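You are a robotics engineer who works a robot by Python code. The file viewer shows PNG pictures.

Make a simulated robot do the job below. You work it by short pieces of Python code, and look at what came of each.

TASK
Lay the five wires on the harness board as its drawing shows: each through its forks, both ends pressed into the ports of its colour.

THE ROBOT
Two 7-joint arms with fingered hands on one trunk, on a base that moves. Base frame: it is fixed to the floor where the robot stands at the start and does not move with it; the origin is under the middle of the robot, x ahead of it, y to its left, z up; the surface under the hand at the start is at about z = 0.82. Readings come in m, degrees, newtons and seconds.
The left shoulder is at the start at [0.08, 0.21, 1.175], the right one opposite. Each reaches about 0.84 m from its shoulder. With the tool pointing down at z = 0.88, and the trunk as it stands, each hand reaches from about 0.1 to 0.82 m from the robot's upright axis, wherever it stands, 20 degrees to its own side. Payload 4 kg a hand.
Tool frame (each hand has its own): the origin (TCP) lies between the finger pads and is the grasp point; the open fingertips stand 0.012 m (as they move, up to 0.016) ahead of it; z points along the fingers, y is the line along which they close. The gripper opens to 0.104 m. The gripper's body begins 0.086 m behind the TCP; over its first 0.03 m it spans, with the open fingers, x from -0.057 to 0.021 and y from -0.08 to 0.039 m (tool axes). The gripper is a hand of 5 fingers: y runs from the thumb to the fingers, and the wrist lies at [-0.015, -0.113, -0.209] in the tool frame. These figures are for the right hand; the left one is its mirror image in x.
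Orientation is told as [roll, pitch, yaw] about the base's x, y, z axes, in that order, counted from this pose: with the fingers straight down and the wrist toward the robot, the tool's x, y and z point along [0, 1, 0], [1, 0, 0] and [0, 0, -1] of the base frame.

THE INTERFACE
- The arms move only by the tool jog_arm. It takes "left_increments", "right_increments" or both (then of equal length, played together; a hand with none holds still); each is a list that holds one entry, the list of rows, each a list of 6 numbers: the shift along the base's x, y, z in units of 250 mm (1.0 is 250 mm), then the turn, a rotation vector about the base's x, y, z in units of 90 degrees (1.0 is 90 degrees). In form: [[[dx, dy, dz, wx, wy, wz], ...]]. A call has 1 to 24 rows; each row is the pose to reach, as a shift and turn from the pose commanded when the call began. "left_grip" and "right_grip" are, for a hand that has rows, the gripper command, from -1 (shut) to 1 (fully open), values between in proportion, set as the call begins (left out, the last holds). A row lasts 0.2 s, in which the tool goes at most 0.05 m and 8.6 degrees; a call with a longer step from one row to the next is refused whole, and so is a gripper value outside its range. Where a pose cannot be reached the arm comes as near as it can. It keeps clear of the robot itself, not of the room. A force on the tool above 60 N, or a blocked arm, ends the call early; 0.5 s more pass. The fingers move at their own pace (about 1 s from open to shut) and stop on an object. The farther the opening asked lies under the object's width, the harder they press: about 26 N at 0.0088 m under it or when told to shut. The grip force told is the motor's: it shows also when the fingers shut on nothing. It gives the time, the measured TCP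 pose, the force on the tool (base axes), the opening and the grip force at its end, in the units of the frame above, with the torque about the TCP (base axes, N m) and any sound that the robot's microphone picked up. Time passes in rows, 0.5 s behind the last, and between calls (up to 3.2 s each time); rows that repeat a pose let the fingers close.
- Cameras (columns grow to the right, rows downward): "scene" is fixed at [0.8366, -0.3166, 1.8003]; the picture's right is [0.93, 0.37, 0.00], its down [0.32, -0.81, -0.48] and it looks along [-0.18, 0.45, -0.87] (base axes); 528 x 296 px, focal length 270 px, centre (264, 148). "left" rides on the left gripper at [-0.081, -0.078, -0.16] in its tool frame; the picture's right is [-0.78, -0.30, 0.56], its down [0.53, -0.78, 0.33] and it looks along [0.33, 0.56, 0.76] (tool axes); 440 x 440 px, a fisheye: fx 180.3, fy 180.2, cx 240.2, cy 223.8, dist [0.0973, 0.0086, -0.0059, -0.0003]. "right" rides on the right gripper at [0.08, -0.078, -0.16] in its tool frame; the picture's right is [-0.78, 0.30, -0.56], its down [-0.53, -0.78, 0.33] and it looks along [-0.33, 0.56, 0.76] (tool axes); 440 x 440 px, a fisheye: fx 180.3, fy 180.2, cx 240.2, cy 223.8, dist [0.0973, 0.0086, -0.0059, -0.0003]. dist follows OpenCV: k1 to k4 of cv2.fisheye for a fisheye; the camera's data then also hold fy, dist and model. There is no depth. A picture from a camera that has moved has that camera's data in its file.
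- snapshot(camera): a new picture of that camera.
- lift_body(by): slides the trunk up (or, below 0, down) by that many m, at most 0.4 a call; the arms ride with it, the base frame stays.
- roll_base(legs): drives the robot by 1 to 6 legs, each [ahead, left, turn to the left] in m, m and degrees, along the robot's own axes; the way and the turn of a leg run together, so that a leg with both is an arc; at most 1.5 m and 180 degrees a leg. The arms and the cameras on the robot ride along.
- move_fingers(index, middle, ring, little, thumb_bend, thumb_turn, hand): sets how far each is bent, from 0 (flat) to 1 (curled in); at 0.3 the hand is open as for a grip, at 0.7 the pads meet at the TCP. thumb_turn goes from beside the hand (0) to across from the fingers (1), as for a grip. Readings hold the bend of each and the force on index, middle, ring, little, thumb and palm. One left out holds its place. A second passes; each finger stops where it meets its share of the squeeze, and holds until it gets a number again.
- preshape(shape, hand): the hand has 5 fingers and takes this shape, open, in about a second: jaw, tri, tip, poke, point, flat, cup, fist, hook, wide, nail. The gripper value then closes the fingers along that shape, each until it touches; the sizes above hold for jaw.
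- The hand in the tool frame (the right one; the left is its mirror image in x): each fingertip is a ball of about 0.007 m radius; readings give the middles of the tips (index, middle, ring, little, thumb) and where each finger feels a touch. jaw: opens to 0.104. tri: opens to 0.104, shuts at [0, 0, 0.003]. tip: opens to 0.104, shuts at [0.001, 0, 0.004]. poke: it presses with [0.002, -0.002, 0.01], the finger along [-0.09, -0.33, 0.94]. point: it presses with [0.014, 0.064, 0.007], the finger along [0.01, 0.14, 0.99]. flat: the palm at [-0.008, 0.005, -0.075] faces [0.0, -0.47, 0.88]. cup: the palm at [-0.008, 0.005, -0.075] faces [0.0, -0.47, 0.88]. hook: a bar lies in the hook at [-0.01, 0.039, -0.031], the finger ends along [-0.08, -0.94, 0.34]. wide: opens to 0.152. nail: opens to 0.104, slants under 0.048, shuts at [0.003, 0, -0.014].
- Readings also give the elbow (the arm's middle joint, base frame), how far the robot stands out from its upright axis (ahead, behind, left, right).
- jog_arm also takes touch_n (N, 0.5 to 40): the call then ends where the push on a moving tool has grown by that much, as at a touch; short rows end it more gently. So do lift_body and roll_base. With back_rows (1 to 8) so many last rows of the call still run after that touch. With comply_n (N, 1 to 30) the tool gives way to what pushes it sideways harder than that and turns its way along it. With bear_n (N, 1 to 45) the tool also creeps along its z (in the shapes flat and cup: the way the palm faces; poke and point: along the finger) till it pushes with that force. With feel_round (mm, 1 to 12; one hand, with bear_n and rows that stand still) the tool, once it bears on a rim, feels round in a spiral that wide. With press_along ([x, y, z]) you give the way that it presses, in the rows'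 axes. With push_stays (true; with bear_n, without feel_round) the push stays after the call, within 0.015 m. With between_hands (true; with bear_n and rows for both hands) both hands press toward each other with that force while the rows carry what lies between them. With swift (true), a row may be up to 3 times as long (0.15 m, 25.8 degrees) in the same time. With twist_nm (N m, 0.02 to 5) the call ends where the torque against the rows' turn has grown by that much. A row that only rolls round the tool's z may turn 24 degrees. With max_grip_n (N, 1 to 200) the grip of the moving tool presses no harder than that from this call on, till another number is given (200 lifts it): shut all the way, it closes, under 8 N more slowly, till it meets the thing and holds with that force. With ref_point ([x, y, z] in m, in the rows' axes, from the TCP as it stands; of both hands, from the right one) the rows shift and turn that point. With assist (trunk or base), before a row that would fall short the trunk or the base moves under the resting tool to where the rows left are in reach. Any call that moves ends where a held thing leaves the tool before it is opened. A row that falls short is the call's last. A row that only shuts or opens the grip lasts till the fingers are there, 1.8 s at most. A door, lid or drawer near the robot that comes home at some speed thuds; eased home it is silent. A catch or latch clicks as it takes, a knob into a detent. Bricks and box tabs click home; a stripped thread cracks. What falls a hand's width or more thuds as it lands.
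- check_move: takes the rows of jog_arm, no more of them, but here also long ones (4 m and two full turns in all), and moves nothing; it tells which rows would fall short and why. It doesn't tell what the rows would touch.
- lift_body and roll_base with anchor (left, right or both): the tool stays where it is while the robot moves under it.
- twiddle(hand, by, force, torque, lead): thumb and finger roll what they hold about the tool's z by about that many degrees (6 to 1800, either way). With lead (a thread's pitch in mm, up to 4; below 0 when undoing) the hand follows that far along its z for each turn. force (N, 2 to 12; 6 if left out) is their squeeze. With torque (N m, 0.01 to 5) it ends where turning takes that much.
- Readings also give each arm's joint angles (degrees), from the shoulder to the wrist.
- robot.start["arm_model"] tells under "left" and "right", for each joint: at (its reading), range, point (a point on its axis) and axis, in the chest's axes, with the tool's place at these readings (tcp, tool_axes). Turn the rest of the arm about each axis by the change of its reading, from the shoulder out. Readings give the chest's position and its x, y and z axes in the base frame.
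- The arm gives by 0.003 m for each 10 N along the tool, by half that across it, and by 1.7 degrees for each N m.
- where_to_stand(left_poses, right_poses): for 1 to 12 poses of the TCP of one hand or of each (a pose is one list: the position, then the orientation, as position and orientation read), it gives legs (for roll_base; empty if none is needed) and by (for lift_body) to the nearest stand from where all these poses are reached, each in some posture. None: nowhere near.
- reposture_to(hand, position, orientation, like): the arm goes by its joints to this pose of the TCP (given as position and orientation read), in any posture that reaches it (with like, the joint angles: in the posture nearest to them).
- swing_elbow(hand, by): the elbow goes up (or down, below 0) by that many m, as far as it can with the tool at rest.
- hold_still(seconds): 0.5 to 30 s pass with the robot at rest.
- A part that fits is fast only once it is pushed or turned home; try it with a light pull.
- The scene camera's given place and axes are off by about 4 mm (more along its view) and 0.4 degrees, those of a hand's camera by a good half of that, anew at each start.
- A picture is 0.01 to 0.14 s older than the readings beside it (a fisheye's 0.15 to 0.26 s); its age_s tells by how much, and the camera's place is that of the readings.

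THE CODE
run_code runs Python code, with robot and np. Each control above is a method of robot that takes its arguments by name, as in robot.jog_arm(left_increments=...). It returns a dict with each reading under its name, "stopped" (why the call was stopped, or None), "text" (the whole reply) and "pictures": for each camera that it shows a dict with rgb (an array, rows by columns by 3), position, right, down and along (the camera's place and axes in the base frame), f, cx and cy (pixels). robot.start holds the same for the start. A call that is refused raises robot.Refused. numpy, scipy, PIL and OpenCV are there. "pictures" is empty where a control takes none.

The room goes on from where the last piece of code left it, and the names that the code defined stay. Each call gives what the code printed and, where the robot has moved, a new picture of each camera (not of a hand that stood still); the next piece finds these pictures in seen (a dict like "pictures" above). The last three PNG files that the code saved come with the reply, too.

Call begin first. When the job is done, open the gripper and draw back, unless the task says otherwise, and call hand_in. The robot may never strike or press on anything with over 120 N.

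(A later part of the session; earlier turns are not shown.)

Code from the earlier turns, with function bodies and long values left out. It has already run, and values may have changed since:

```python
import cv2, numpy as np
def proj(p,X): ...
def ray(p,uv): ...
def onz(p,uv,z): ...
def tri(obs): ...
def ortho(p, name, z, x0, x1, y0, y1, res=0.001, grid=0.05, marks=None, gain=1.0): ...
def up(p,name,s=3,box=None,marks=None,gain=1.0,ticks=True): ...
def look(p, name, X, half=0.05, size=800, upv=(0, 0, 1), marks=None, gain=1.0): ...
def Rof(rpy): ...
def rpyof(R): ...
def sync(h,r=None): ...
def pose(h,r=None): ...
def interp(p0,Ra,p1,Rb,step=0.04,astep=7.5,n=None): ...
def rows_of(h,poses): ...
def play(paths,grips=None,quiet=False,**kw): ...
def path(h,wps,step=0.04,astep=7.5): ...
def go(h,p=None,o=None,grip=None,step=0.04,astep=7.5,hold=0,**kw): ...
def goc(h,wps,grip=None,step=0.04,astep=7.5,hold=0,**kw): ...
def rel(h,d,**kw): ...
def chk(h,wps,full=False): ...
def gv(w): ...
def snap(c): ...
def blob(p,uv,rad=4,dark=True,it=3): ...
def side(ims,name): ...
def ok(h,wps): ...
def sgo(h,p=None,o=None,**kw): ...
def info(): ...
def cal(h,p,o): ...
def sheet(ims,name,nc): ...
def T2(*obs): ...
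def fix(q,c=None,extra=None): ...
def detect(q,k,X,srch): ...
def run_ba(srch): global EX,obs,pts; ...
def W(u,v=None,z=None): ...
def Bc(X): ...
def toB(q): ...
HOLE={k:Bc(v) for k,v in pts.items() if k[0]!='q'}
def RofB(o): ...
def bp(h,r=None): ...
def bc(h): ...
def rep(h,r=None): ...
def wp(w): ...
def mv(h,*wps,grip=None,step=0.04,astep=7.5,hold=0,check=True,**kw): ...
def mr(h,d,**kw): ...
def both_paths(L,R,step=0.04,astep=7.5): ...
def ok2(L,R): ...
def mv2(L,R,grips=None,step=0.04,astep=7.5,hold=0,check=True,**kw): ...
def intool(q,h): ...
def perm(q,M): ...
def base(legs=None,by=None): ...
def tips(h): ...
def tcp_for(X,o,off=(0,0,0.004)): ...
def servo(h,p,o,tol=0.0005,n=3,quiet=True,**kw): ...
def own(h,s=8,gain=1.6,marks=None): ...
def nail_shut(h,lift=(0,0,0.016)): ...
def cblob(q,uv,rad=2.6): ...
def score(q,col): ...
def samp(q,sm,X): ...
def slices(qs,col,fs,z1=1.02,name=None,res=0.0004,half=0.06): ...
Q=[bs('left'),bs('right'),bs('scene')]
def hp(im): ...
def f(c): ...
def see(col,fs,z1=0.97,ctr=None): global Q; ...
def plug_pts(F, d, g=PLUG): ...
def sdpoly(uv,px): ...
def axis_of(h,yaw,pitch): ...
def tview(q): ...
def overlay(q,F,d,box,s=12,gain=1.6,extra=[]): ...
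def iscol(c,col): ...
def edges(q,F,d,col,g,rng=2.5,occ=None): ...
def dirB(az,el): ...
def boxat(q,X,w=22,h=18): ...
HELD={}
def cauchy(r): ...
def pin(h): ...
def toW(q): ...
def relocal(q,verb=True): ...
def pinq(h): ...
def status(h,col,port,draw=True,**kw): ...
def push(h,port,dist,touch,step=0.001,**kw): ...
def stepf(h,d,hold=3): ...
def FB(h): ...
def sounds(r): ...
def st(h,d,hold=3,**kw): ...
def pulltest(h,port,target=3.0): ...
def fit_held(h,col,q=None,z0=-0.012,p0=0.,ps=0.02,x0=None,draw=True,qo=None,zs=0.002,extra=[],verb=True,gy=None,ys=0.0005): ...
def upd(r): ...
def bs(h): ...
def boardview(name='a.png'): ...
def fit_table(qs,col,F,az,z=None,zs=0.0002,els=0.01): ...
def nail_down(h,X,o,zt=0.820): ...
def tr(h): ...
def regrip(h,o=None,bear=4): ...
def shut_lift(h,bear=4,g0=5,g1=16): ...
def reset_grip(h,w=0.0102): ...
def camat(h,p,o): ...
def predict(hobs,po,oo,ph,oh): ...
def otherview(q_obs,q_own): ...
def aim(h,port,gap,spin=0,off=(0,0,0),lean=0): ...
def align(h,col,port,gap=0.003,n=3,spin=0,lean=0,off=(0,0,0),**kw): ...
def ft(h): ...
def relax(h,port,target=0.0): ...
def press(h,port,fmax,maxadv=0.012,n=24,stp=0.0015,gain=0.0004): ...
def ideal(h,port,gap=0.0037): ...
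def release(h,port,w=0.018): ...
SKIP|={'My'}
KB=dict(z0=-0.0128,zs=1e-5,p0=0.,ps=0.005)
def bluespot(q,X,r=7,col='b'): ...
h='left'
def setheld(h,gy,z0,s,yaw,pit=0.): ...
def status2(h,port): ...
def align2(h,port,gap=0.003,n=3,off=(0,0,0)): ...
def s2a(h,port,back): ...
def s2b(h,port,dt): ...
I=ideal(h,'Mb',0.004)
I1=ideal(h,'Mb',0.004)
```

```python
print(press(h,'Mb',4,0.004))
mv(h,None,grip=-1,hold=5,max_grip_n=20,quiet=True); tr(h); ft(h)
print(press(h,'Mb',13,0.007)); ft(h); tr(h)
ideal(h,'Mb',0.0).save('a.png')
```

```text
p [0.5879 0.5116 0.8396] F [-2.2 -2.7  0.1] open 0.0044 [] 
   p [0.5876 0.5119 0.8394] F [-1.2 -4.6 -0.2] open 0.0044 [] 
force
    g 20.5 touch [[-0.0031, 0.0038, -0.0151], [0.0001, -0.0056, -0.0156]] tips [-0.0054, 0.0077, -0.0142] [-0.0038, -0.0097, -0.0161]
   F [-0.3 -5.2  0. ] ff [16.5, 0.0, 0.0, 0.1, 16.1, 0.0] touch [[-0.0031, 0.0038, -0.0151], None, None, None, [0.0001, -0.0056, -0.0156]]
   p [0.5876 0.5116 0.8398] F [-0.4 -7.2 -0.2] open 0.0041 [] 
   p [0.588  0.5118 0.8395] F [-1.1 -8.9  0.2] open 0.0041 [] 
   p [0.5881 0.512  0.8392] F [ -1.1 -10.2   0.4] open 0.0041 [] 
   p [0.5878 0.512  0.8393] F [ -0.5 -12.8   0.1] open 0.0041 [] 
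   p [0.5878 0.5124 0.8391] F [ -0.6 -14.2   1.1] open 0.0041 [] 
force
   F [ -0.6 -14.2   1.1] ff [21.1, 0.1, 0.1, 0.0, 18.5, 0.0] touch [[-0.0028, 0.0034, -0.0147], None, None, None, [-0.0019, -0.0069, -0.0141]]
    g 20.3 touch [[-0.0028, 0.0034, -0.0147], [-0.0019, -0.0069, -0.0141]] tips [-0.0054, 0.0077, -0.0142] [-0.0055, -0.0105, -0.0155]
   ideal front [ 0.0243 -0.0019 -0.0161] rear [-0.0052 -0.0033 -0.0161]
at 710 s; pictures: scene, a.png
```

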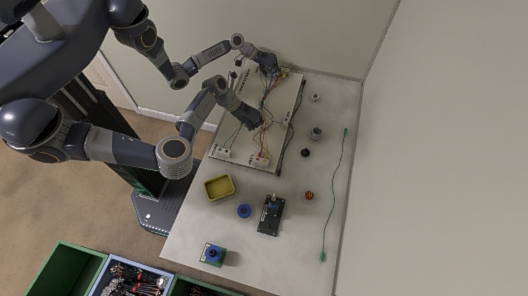

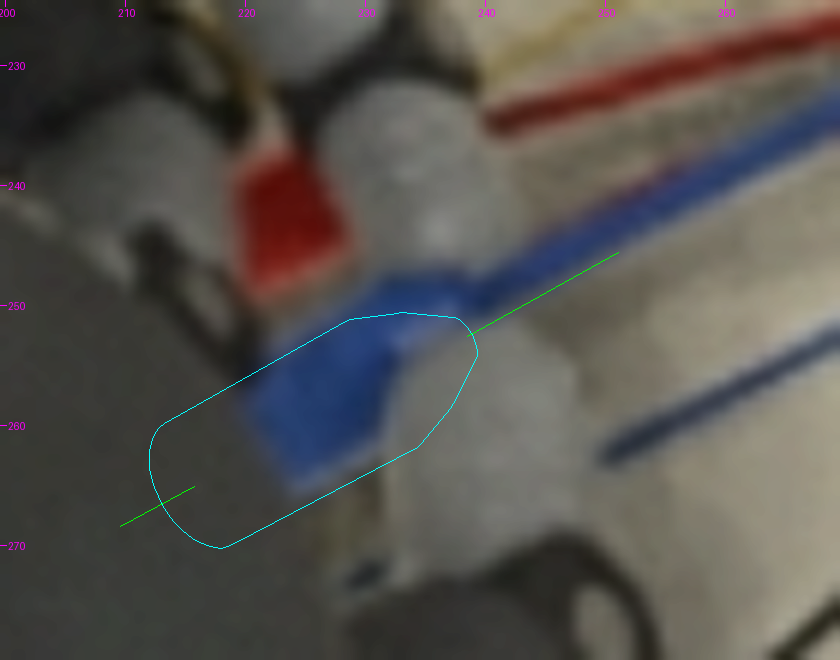

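```python
print(press(h,'Mb',17.5,0.006,stp=0.0012)); ft(h); tr(h)
ideal(h,'Mb',0.0).save('a.png')
```

```text
p [0.5881 0.5146 0.8425] F [ -1.3 -13.7   1.3] open 0.0041 [] 
   p [0.5871 0.5161 0.8427] F [ -0.6 -13.8   0.3] open 0.0041 ['heard: snap'] 
snap
   F [ -0.6 -13.8   0.3] ff [20.0, 0.1, 0.0, 0.0, 18.0, 0.0] touch [[-0.0042, 0.0041, -0.0149], None, None, None, [-0.0026, -0.0062, -0.0154]]
    g 19.6 touch [[-0.0042, 0.0041, -0.0149], [-0.0026, -0.0062, -0.0154]] tips [-0.0054, 0.0077, -0.0142] [-0.0055, -0.0105, -0.0155]
   ideal front [ 0.0208 -0.0024 -0.0147] rear [-0.0086 -0.0038 -0.0146]
at 712 s; pictures: scene, left, a.png
```

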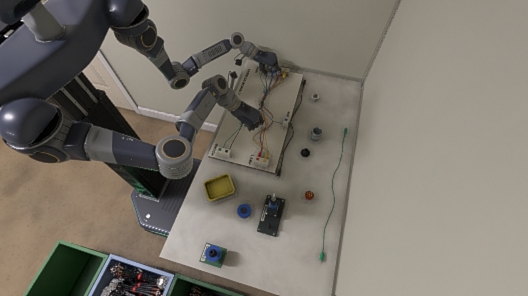

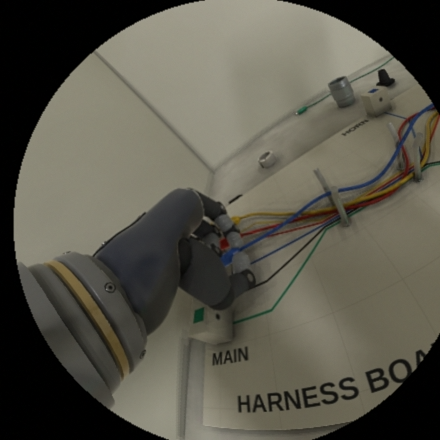

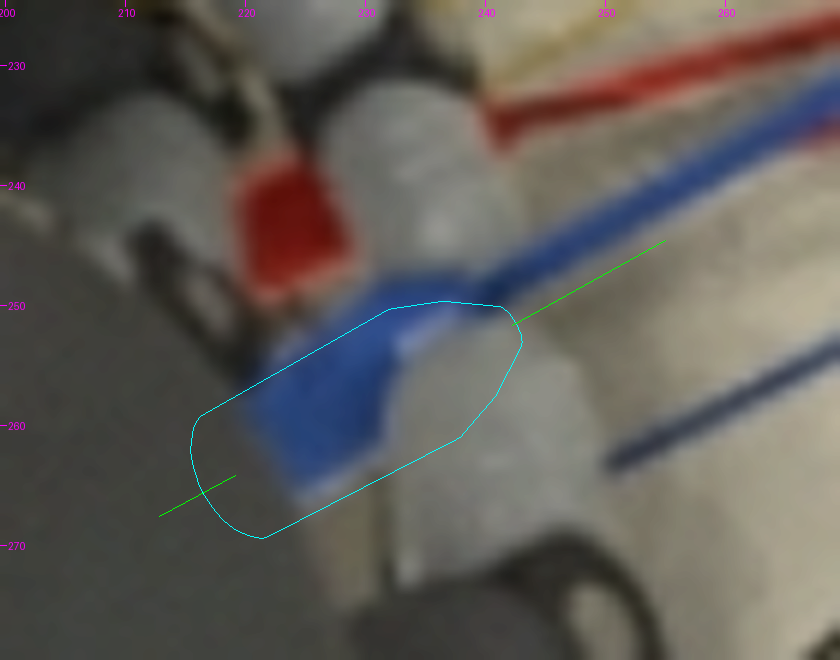

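```python
st(h,[0,0.0012,0])
relax(h,'Mb',0)
mr('right',[0,0.012,-0.005],step=0.005)
mv(h,None,grip=-1,hold=3,max_grip_n=12,quiet=True)
print('pull',pulltest(h,'Mb',3.0))
relax(h,'Mb',0)
release(h,'Mb',0.015)
SKIP.add('Mb')
mv(h,([0.565,0.495,0.95],[0,0,0]),step=0.015)
see('b',[1,2],0.93)
look(Q[0],'c.png',HOLE['Mb']+[0.014,-0.01,0],0.05,700,gain=1.4)
```

```text
p [0.5871 0.5163 0.8427] F [ -1.1 -15.    1.1] open 0.0041 [] 
   p [0.5869 0.5161 0.8413] F [ 0.5 -9.3  0.5] open 0.0041 [] 
   p [0.5868 0.5157 0.8423] F [-0.2 -4.1 -0.6] open 0.0038 [] 
   p [0.5868 0.5142 0.8425] F [ 0.6 -2.4 -0.9] open 0.004 [] 
   p [0.5869 0.514  0.843 ] F [-0.5 -1.  -1.8] open 0.0037 [] 
   p [0.5871 0.5139 0.8427] F [-0.5  0.2  0.5] open 0.0037 [] 
R t 718.5 p [0.5854 0.1868 0.8994] o [-0.3  0.   0.2] F [-0.3 -0.3  0.1] open 0.0058 g 9.8 ff [8.9, 0.1, 8.3] stop None 
   p [0.5871 0.5118 0.8414] F [-0.  -1.7 -0. ] open 0.0002 [] 
   p [0.5849 0.5099 0.8412] F [-0.1  1.9  0. ] open 0.0003 [] 
   p [0.5854 0.5099 0.8409] F [-0.5  2.6 -0.1] open 0.0 [] 
   p [0.5844 0.5101 0.8408] F [ 0.3 -1.1  0.4] open 0.0001 [] 
pull 2.6455023759597425
   p [0.5847 0.5105 0.8424] F [-0.8 -2.5 -0.1] open 0.0 [] 
   p [0.586  0.5095 0.8412] F [ 0.4 -3.9  0.1] open 0.0 [] 
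   p [0.5861 0.5076 0.8414] F [-0.2 -0.6 -0.2] open 0.0 [] 
   F [-0.1 -0.3  0. ] ff [0.1, 0.1, 0.0, 0.0, 0.0, 0.1] touch None
L t 733.1 p [0.5696 0.5067 0.8825] o [ -1.1 -20.7   3.4] F [ 0.2 -0.5  0. ] open 0.0155 g 0.0 ff [0.0, 0.0, 0.1] stop None 
L t 734.6 p [0.5663 0.495  0.9487] o [ 0.  -0.1  0.1] F [ 0.1 -0.1 -0.2] open 0.0155 g 0.0 ff [0.0, 0.0, 0.1] stop None
at 735 s; pictures: scene, right, left, a.png, b.png, c.png
```

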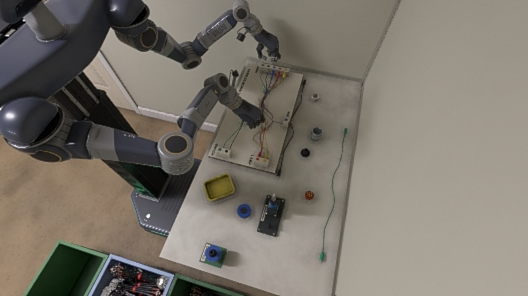

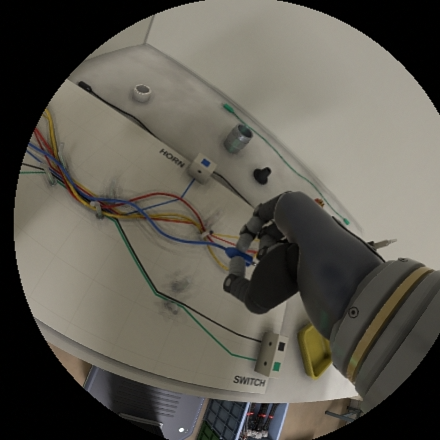

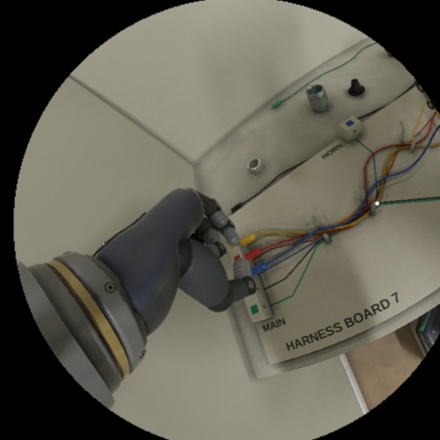

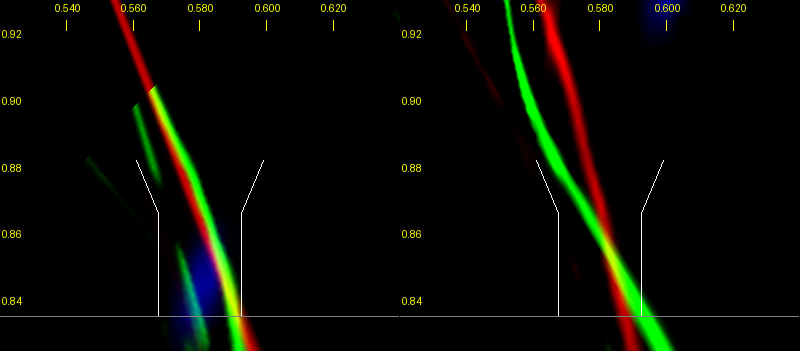

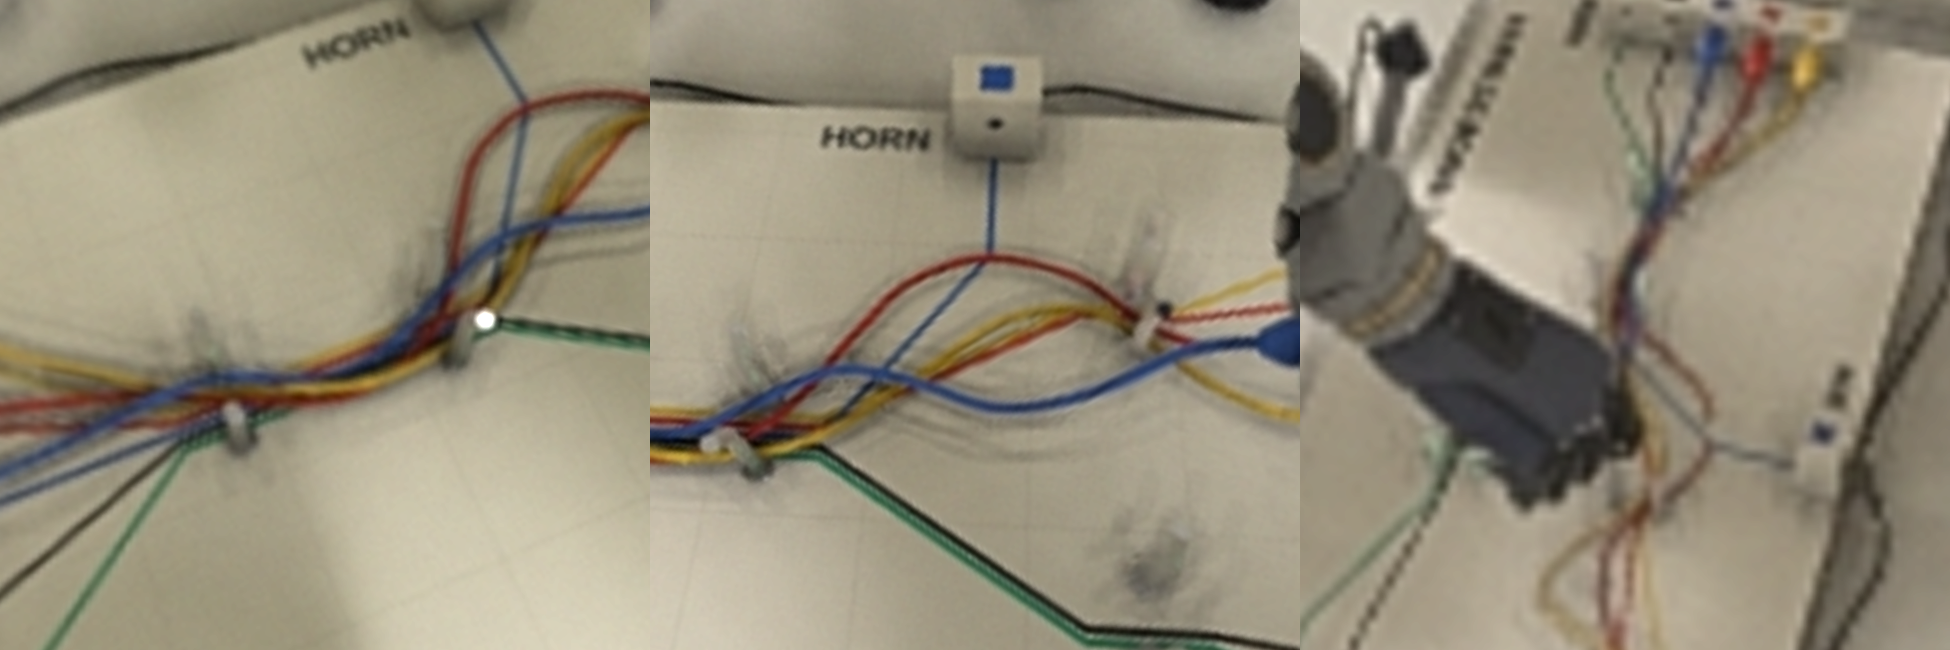

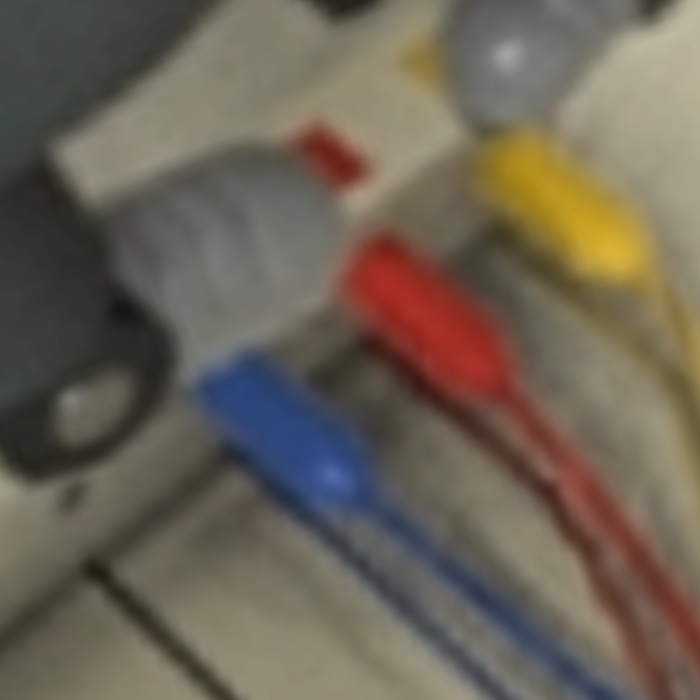

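```python
mv('left',([0.52,0.47,1.06],[0,0,0]))
h='right'
KN=dict(z0=-0.0105,zs=1e-5,p0=0.,ps=0.005)
side([fit_held(h,'b',**KB),fit_held(h,'b',**KN)],'a.png'); tr(h)
p,R=aim(h,'H',0.012,spin=0); print(p,rpyof(R))
WP=[([0.61,0.197,0.91],[0,0,25]),([0.645,0.22,0.91],[0,0,55]),([0.662,0.255,0.905],[0,0,80]),([0.662,0.266,0.89],[0,0,90]),([0.68,0.266,0.842],[0,0,90])]
print(ok(h,[wp(w) for w in WP]))
print(robot.where_to_stand(right_poses=[list(W(np.array(w[0])))+[0,0,w[1][2]+5.2] for w in WP])['text'])
```

```text
L t 735.8 p [0.5199 0.4699 1.0583] o [ 0.1 -0.2  0.1] F [-0.6  0.4 -0.2] open 0.0155 g 0.0 ff [0.0, 0.0, 0.1] stop None 
  right inl 73 / 83 grip y,z [-0.0036 -0.0128] fing y -0.0019 sep 0.0209 front 0.0133 yaw,pitch [ 4.2 -0. ] tip [-0.0187 -0.0019 -0.0128]
  right inl 78 / 81 grip y,z [-0.0026 -0.0105] fing y -0.0019 sep 0.0209 front 0.0145 yaw,pitch [ 3.9 -0. ] tip [-0.0199 -0.001  -0.0105]
    g 10.1 touch [[0.0022, 0.0038, -0.0101], [0.003, -0.0071, -0.012]] tips [0.005, 0.0085, -0.0145] [0.0043, -0.0124, -0.0154]
[0.6629 0.2687 0.8448] [ 0.0152  0.0005 86.128 ]
right right hand would fall short: row 10, 11 (row 10: joint 4 at its end (1 is at the shoulder); short by 0.009 m and 4.0 degrees; no clear posture reaches the last pose from here; it does with the base 0.071 m ahead and 0.071 to the left; with assist the robot looks for a place from which the rows are in reach)
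False
legs: [[0.15, 0.075, 0.0]]
by: 0.0
at 736 s; pictures: scene, left, a.png
```

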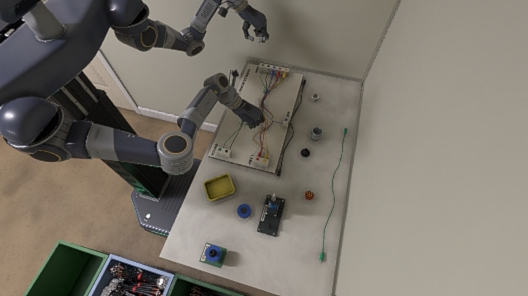

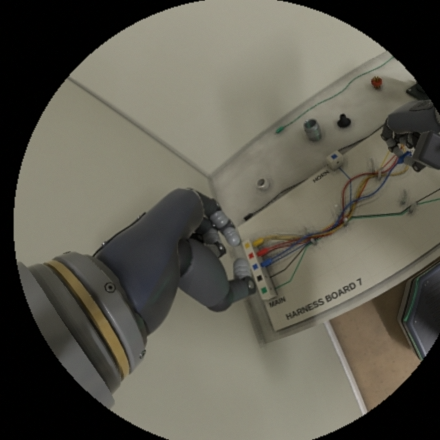

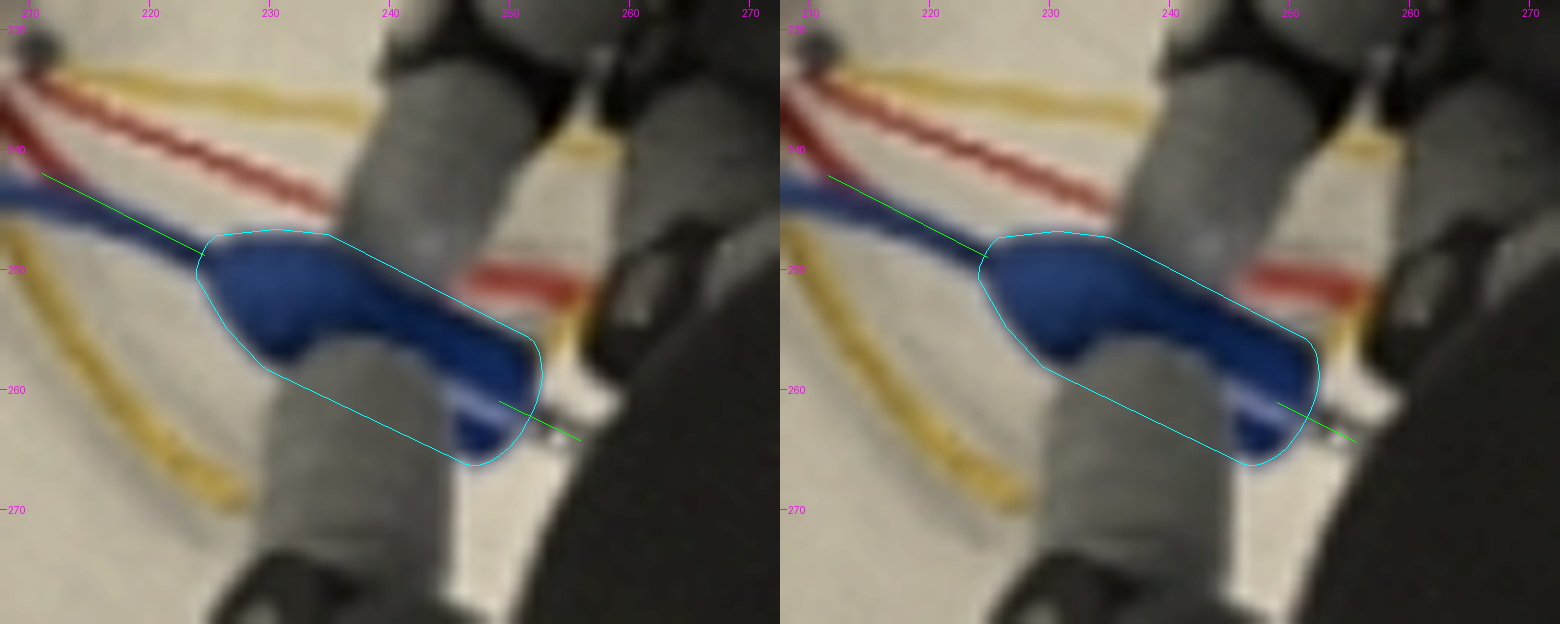

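```python
r=upd(robot.roll_base(legs=[[0.13,0,0]],anchor='right')); print(r['stopped']); sync('left'); sync('right')
print(bp('right')[0],bp('left')[0]); info(); tr(h)
print(ok(h,[wp(w) for w in WP]))
```

```text
None
[0.5854 0.1852 0.8996] [0.6518 0.4685 1.0593]
   left_elbow [0.3261, 0.468, 1.0213]
   right_elbow [0.5996, -0.0493, 1.1413]
   left_joint angles [76.3, 51.1, -31.9, 103.5, 53.9, -106.0, -12.2]
   right_joint angles [-24.2, 73.4, -95.6, 84.9, 39.3, -96.6, 110.6]
   stands out [0.465, 0.27, 0.524, 0.293]
   robot x, y, heading [0.2407, 0.0281, 4.7]
   chest position [0.2421, 0.0339, 1.2253]
   trunk travel left (down, up) [-0.599, 0.241]
    g 9.3 touch [[0.0025, 0.0038, -0.0103], [0.0029, -0.0068, -0.0119]] tips [0.005, 0.0085, -0.0145] [0.0043, -0.0124, -0.0154]
True
at 739 s; pictures: scene, left
```

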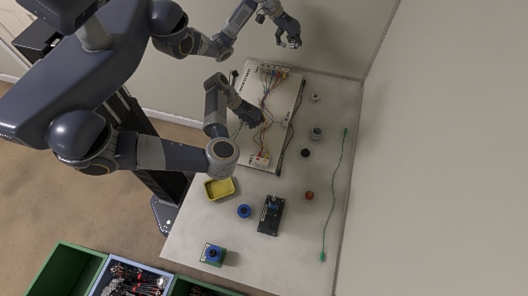

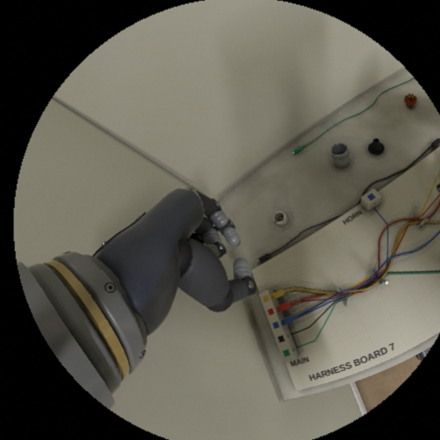

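```python
mv('left',([0.58,0.47,1.0],[0,0,0]))
WP=[([0.61,0.197,0.905],[0,0,25]),([0.645,0.22,0.905],[0,0,52]),([0.662,0.25,0.897],[0,0,76]),([0.663,0.268,0.885],[0,0,86])]
mv(h,*WP,step=0.01,astep=4,hold=2); tr(h); info()
see('b',[1,2],0.93,ctr=[[0.61,0.32,0.86],[0.61,0.29,0.86]])
```

```text
L t 740.1 p [0.5797 0.4693 0.9989] o [-0.1 -0.2 -0. ] F [-1.   1.1 -0.1] open 0.0155 g 0.0 ff [0.0, 0.0, 0.1] stop None 
R t 745.5 p [0.6626 0.2688 0.8839] o [ 0.1  0.  85.7] F [-0.8  0.2  0. ] open 0.0057 g 9.8 ff [8.7, 0.0, 8.2] stop None 
    g 9.8 touch [[0.0014, 0.0043, -0.01], [0.0027, -0.0066, -0.012]] tips [0.005, 0.0085, -0.0145] [0.0043, -0.0124, -0.0154]
   left_elbow [0.2718, 0.4086, 0.9723]
   right_elbow [0.613, -0.0827, 1.1456]
   left_joint angles [91.5, 36.1, -36.0, 112.7, 53.3, -106.1, -23.8]
   right_joint angles [-17.2, 74.4, -91.7, 55.6, 88.3, -43.8, -17.0]
   stands out [0.483, 0.27, 0.524, 0.289]
   robot x, y, heading [0.2407, 0.0281, 4.7]
   chest position [0.243, 0.0327, 1.2252]
   trunk travel left (down, up) [-0.599, 0.241]
at 745 s; pictures: scene, right, left, a.png, b.png
```

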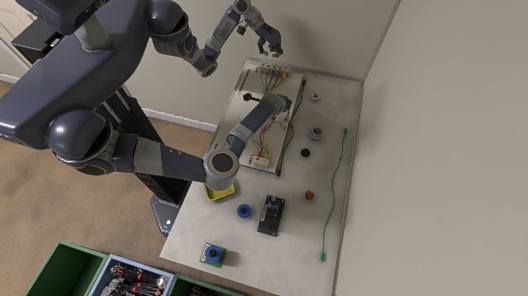

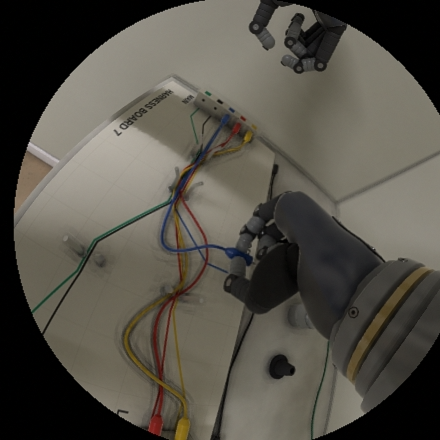

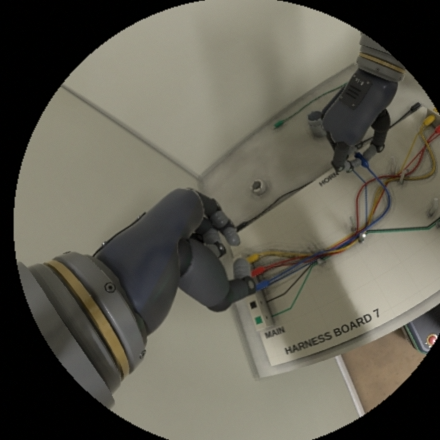

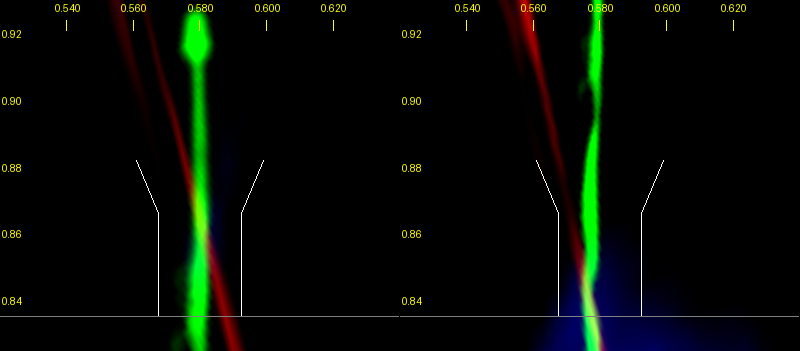

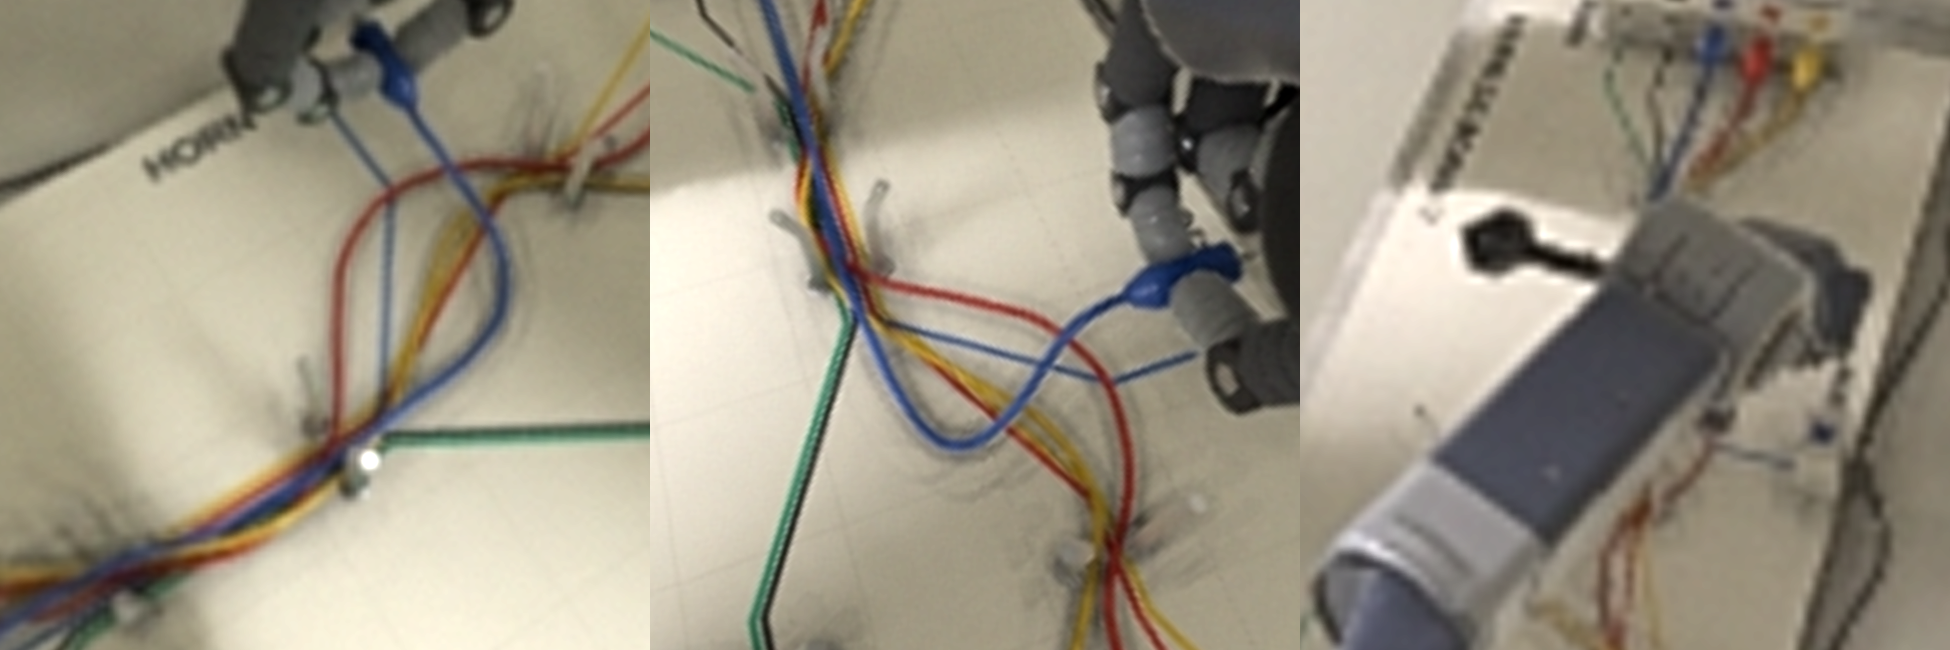

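```python
KN=dict(z0=-0.0103,zs=1e-5,p0=0.,ps=0.005)
e,I0=status(h,'b','H',**KN)
p,R=aim(h,'H',0.005,spin=0); print(p,rpyof(R))
r=mv(h,(p+[0,0,0.025],R),step=0.005,hold=1,touch_n=3); ft(h)
if not r['stopped']:
    r=mv(h,(p+[0,0,0.001],R),step=0.003,hold=2,touch_n=2); ft(h)
e,I=status(h,'b','H',**KN)
c=bs('left'); side([I,look(c,None,HOLE['H']+[-0.02,-0.01,0],0.06,624,gain=1.4)['I']],'a.png')
```

```text
right inl 72 / 79 grip y,z [-0.0026 -0.0103] fing y -0.0019 sep 0.0209 front 0.0143 yaw,pitch [ 4.5 -0. ] tip [-0.0197 -0.0007 -0.0103]
   pin-hole [-0.0135  0.0001  0.0407]
[0.6701 0.2686 0.845 ] [ 0.0091  0.0004 85.4722]
R t 746.8 p [0.6694 0.2694 0.8691] o [ 0.4  0.2 85.4] F [-0.5 -0.2  0.1] open 0.0057 g 9.9 ff [8.7, 0.1, 8.3] stop None 
   F [-0.5 -0.2  0.1] ff [8.7, 0.1, 0.0, 0.0, 8.3, 0.1] touch [[0.002, 0.0043, -0.0103], None, None, None, [0.0027, -0.0076, -0.0115]]
R t 749.4 p [0.6696 0.2702 0.8459] o [ 0.4  0.2 85.4] F [ 0.8 -0.9  0.6] open 0.0057 g 10.1 ff [8.7, 0.0, 8.2] stop None 
   F [-0.3 -0.2 -0. ] ff [8.7, 0.0, 0.0, 0.1, 8.2, 0.1] touch [[0.0022, 0.0041, -0.01], None, None, None, [0.0031, -0.0071, -0.0122]]
  right inl 70 / 80 grip y,z [-0.0025 -0.0103] fing y -0.0019 sep 0.0209 front 0.0145 yaw,pitch [ 4.6 -0. ] tip [-0.0199 -0.0007 -0.0103]
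   pin-hole [-0.005   0.0012  0.002 ]
at 749 s; pictures: scene, right, a.png
```

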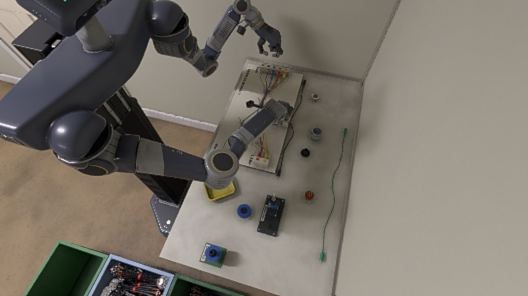

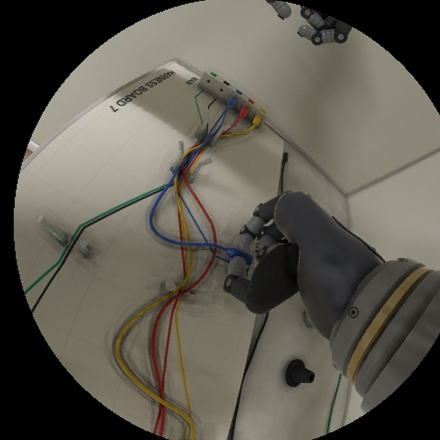

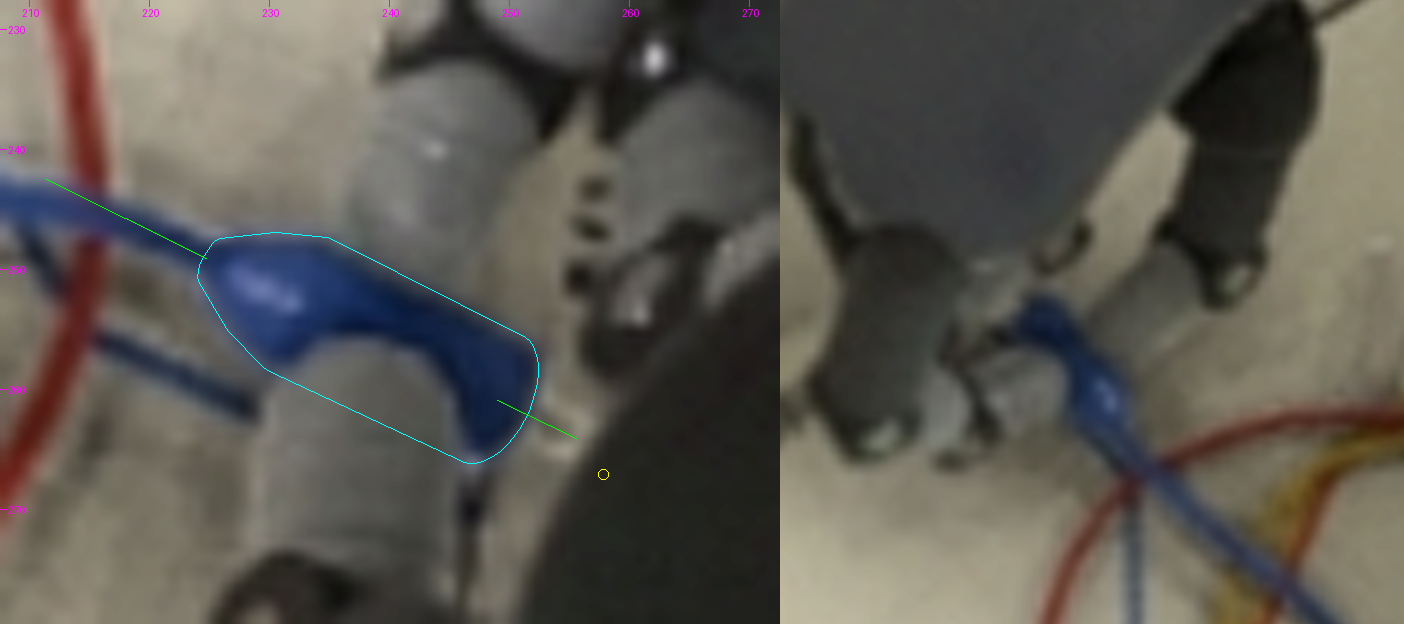

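```python
I=align(h,'b','H',0.003,n=3,spin=0,**KN)
cl=relocal(bs('left')); pq,Rq=HELD[h]['q']['tcp']; Fw=pq+Rq@HELD[h]['F']; dw=Rq@HELD[h]['d']
print(Fw,dw)
side([I,overlay(cl,Fw,dw,boxat(cl,Fw-dw*0.012,16,16),s=20,extra=[HOLE['H']])],'a.png')
```

```text
right inl 71 / 80 grip y,z [-0.0025 -0.0103] fing y -0.0019 sep 0.0209 front 0.0145 yaw,pitch [ 4.6 -0. ] tip [-0.02   -0.0006 -0.0103]
   pin-hole [-0.005   0.0012  0.002 ]
  right inl 67 / 76 grip y,z [-0.0025 -0.0103] fing y -0.0019 sep 0.0209 front 0.0146 yaw,pitch [3.9 0. ] tip [-0.02   -0.0009 -0.0103]
   pin-hole [-0.0027  0.0001  0.0001]
  reloc [-0.0001  0.0005  0.0002  0.0003  0.0002 -0.0002] {'Mg': [0.0, 0.0], 'Mk': [0.1, 0.2], 'qMg': [-0.1, -0.1], 'qMk': [0.0, -0.0]}
[0.683  0.2666 0.8555] [ 0.9999 -0.0109 -0.0063]
at 750 s; pictures: scene, a.png
```

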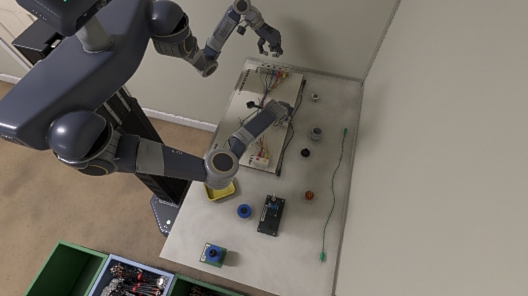

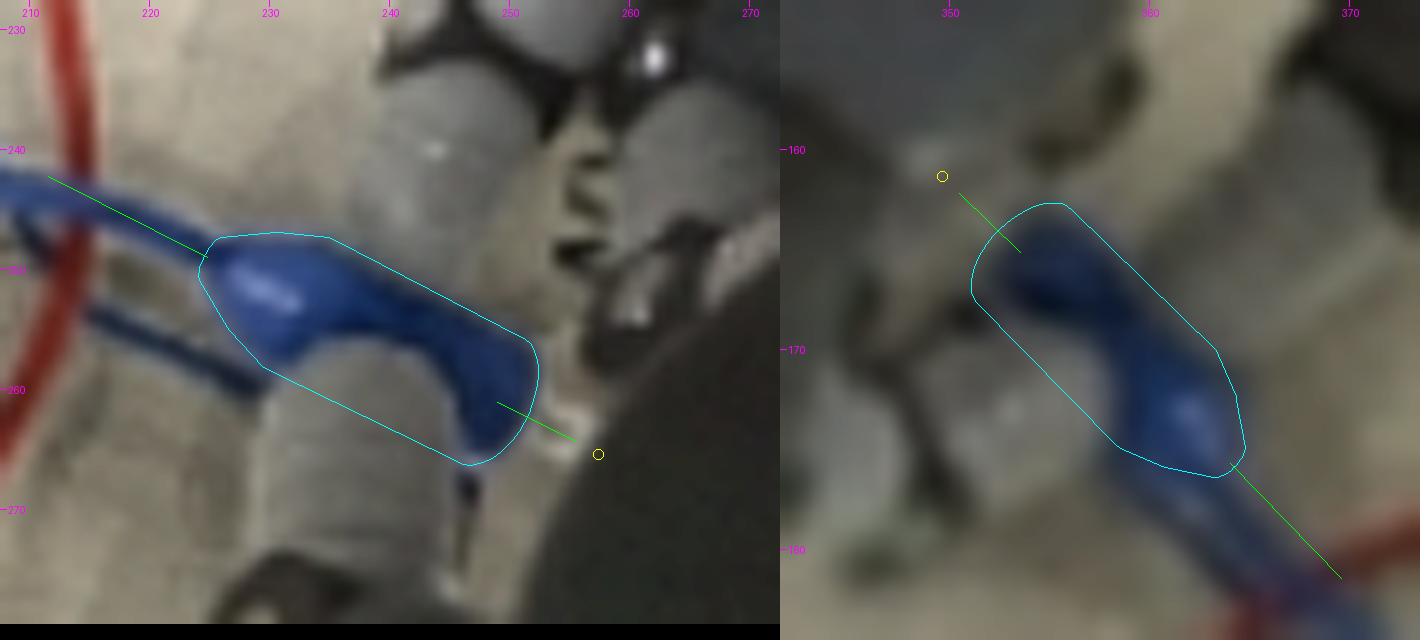

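```python
push(h,'H',0.009,3); ft(h)
e,I1=status(h,'b','H',**KN)
print(press(h,'H',5.5,0.005,stp=0.001)); ft(h)
e,I2=status(h,'b','H',**KN); side([I1,I2],'a.png')
```

```text
R t 752.5 p [0.6772 0.2687 0.844 ] o [ 0.4  0.2 85.4] F [-1.8  0.4 -0.5] open 0.0056 g 10.0 ff [8.7, 0.0, 8.4] stop stopped in row 8 (right hand): the force on the tool changed by as much as was asked; the commanded pose now lies on the row's line, as far along as the tool got 
   F [-1.8  0.4 -0.5] ff [8.7, 0.0, 0.0, 0.0, 8.4, 0.0] touch [[0.0034, 0.0044, -0.0094], None, None, None, [0.0031, -0.0078, -0.0118]]
  right inl 66 / 76 grip y,z [-0.0027 -0.0103] fing y -0.0019 sep 0.0209 front 0.0139 yaw,pitch [4. 0.] tip [-0.0193 -0.0011 -0.0103]
   pin-hole [ 0.0012 -0.0009 -0.0002]
   p [0.6772 0.2687 0.844 ] F [-2.2  0.3  0. ] open 0.0056 [] 
   p [0.6774 0.2688 0.8439] F [-2.9 -0.1 -0.6] open 0.0056 [] 
   p [0.679  0.269  0.8444] F [-2.8  1.  -1.6] open 0.006 [] 
   p [0.6797 0.2693 0.8432] F [-3.2  0.4 -0.8] open 0.006 [] 
   p [0.6801 0.2695 0.8432] F [-3.9  0.1 -0.4] open 0.006 [] 
   p [0.681  0.2699 0.844 ] F [-4.5 -0.6 -0.6] open 0.0055 [] 
   p [0.6816 0.2703 0.8444] F [-5.5 -0.7 -0.2] open 0.0055 [] 
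   p [0.6821 0.2705 0.8444] F [-5.9 -0.6 -0.3] open 0.0055 [] 
force
   F [-5.9 -0.6 -0.3] ff [7.6, 0.0, 0.1, 0.0, 8.9, 0.1] touch [[0.0051, 0.0043, -0.0095], None, None, None, [0.0028, -0.0068, -0.0114]]
  right inl 54 / 78 grip y,z [-0.0032 -0.0103] fing y -0.0022 sep 0.0205 front 0.0119 yaw,pitch [0.9 0. ] tip [-0.0174 -0.0028 -0.0103]
   pin-hole [ 0.0044 -0.0006 -0.0007]
at 760 s; pictures: scene, right, a.png
```

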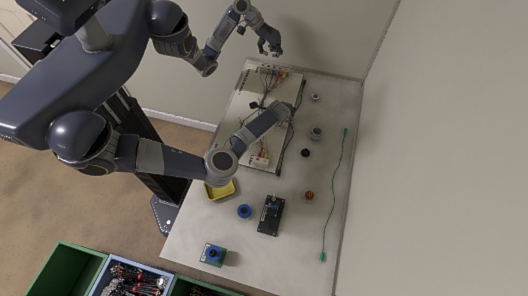

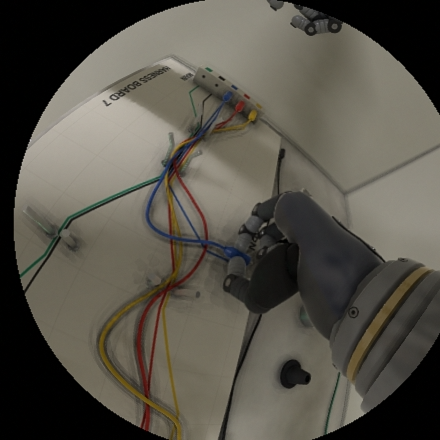

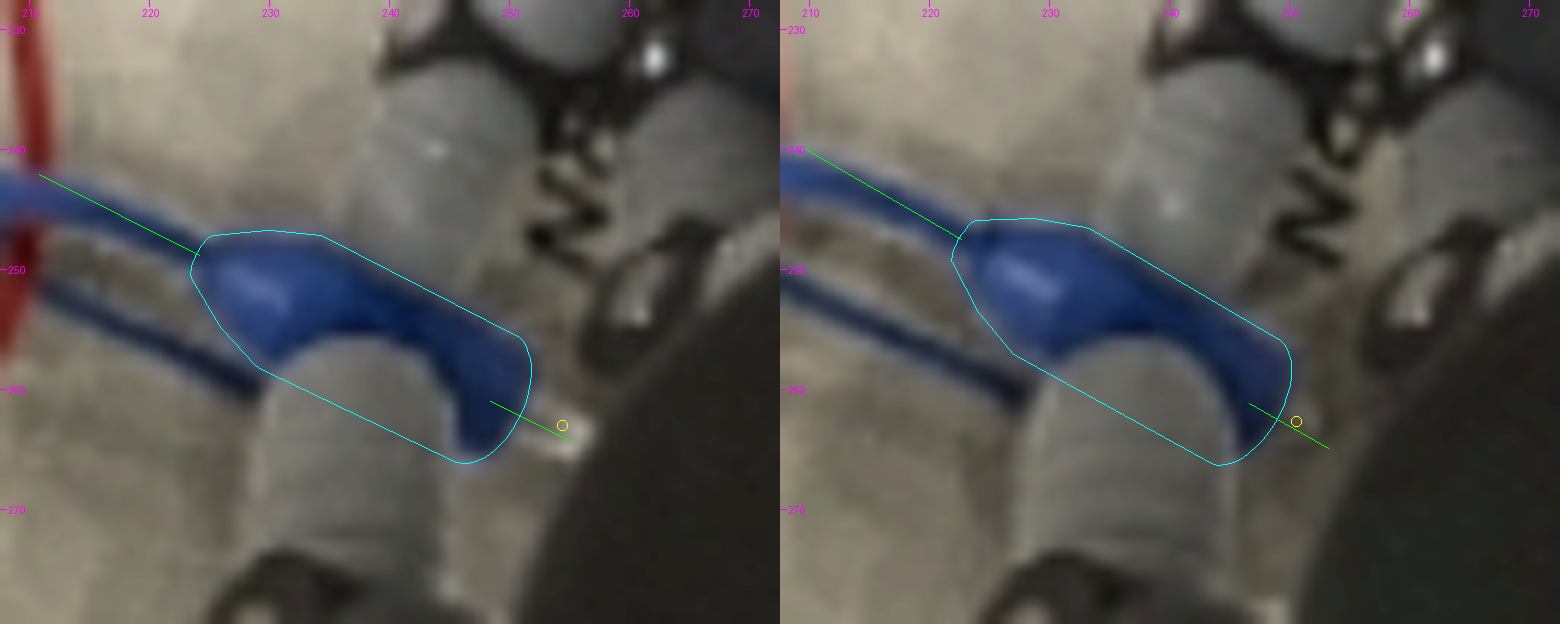

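```python
print(press(h,'H',7.6,0.003,stp=0.001)); ft(h)
relax(h,'H',0)
e,I2=status(h,'b','H',**KN); I2.save('a.png'); tr(h)
```

```text
p [0.682  0.2704 0.8437] F [-6.3 -0.4 -0.3] open 0.0054 [] 
   p [0.6839 0.2703 0.8444] F [-6.7 -1.   0.2] open 0.0054 [] 
   p [0.6842 0.2701 0.8444] F [-6.6  0.2 -0.1] open 0.0054 [] 
   p [0.6849 0.2707 0.8424] F [-6.8 -1.2 -0.1] open 0.0054 [] 
   p [0.688  0.2707 0.8433] F [-6.8 -0.7 -0.1] open 0.0051 [] 
far
   F [-6.8 -0.7 -0.1] ff [8.6, 0.1, 0.1, 0.0, 9.6, 0.1] touch [[0.0011, 0.003, -0.0082], None, None, None, [0.0031, -0.0069, -0.0099]]
   p [0.6876 0.2702 0.8435] F [-3.   0.4 -0.2] open 0.005 [] 
   p [0.6861 0.269  0.8447] F [-0.7  0.2 -0.5] open 0.0053 [] 
  right inl 51 / 68 grip y,z [-0.0027 -0.0103] fing y -0.0014 sep 0.0207 front 0.0081 yaw,pitch [6.1 0. ] tip [-0.0135 -0.0009 -0.0103]
   pin-hole [ 0.0048  0.0007 -0.0002]
    g 10.1 touch [[0.0015, 0.0036, -0.009], [0.0024, -0.0075, -0.0102]] tips [0.004, 0.009, -0.0132] [0.003, -0.0117, -0.0149]
at 766 s; pictures: scene, right, a.png
```

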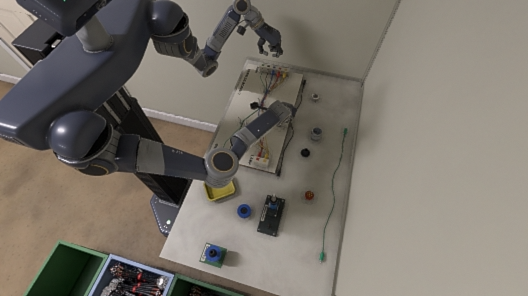

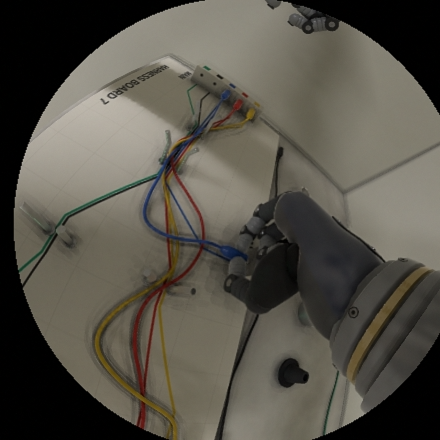

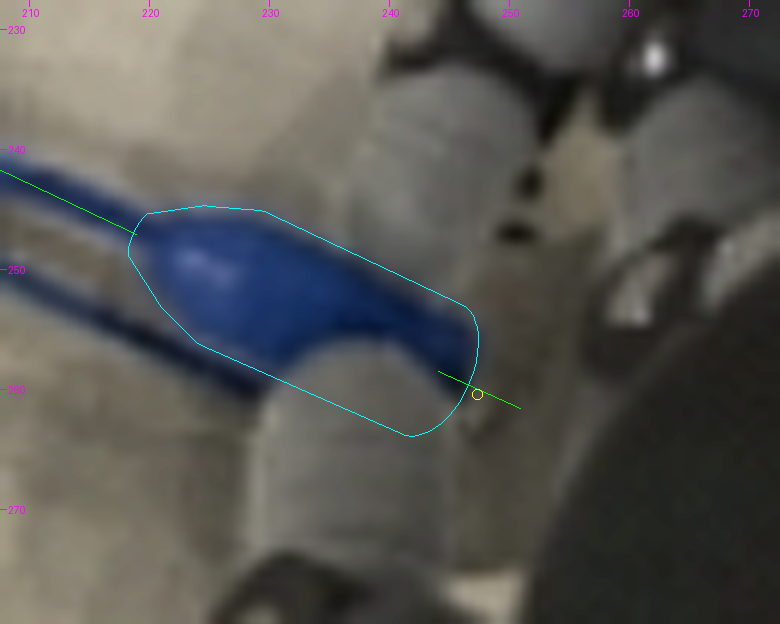

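```python
s2a(h,'H',0.0165)
```

```text
F [-0.   0.3 -0. ] ff [0.0, 0.2, 0.0, 0.1, 0.0, 0.0] touch None
    g 0.0 touch [None, None] tips [0.0032, 0.015, -0.0141] [0.0037, -0.0155, -0.0154]
   ideal front [-0.0052 -0.0023 -0.0105] rear [ 0.0242 -0.0046 -0.0103]
R t 769.8 p [0.6692 0.2702 0.8439] o [ 0.3  0.1 85.4] F [-0.1  0.1 -1.1] open 0.0154 g 0.0 ff [0.1, 0.1, 0.1] stop None 
   F [-0.3 -0.2 -0. ] ff [0.1, 0.1, 0.1, 0.0, 0.1, 0.0] touch None
   ideal front [-0.0218 -0.0012 -0.0113] rear [ 0.0076 -0.0035 -0.0111]
    g 0.0 touch [None, None] tips [0.0032, 0.015, -0.0141] [0.0037, -0.0155, -0.0154]
at 770 s; pictures: scene, right, a.png
```

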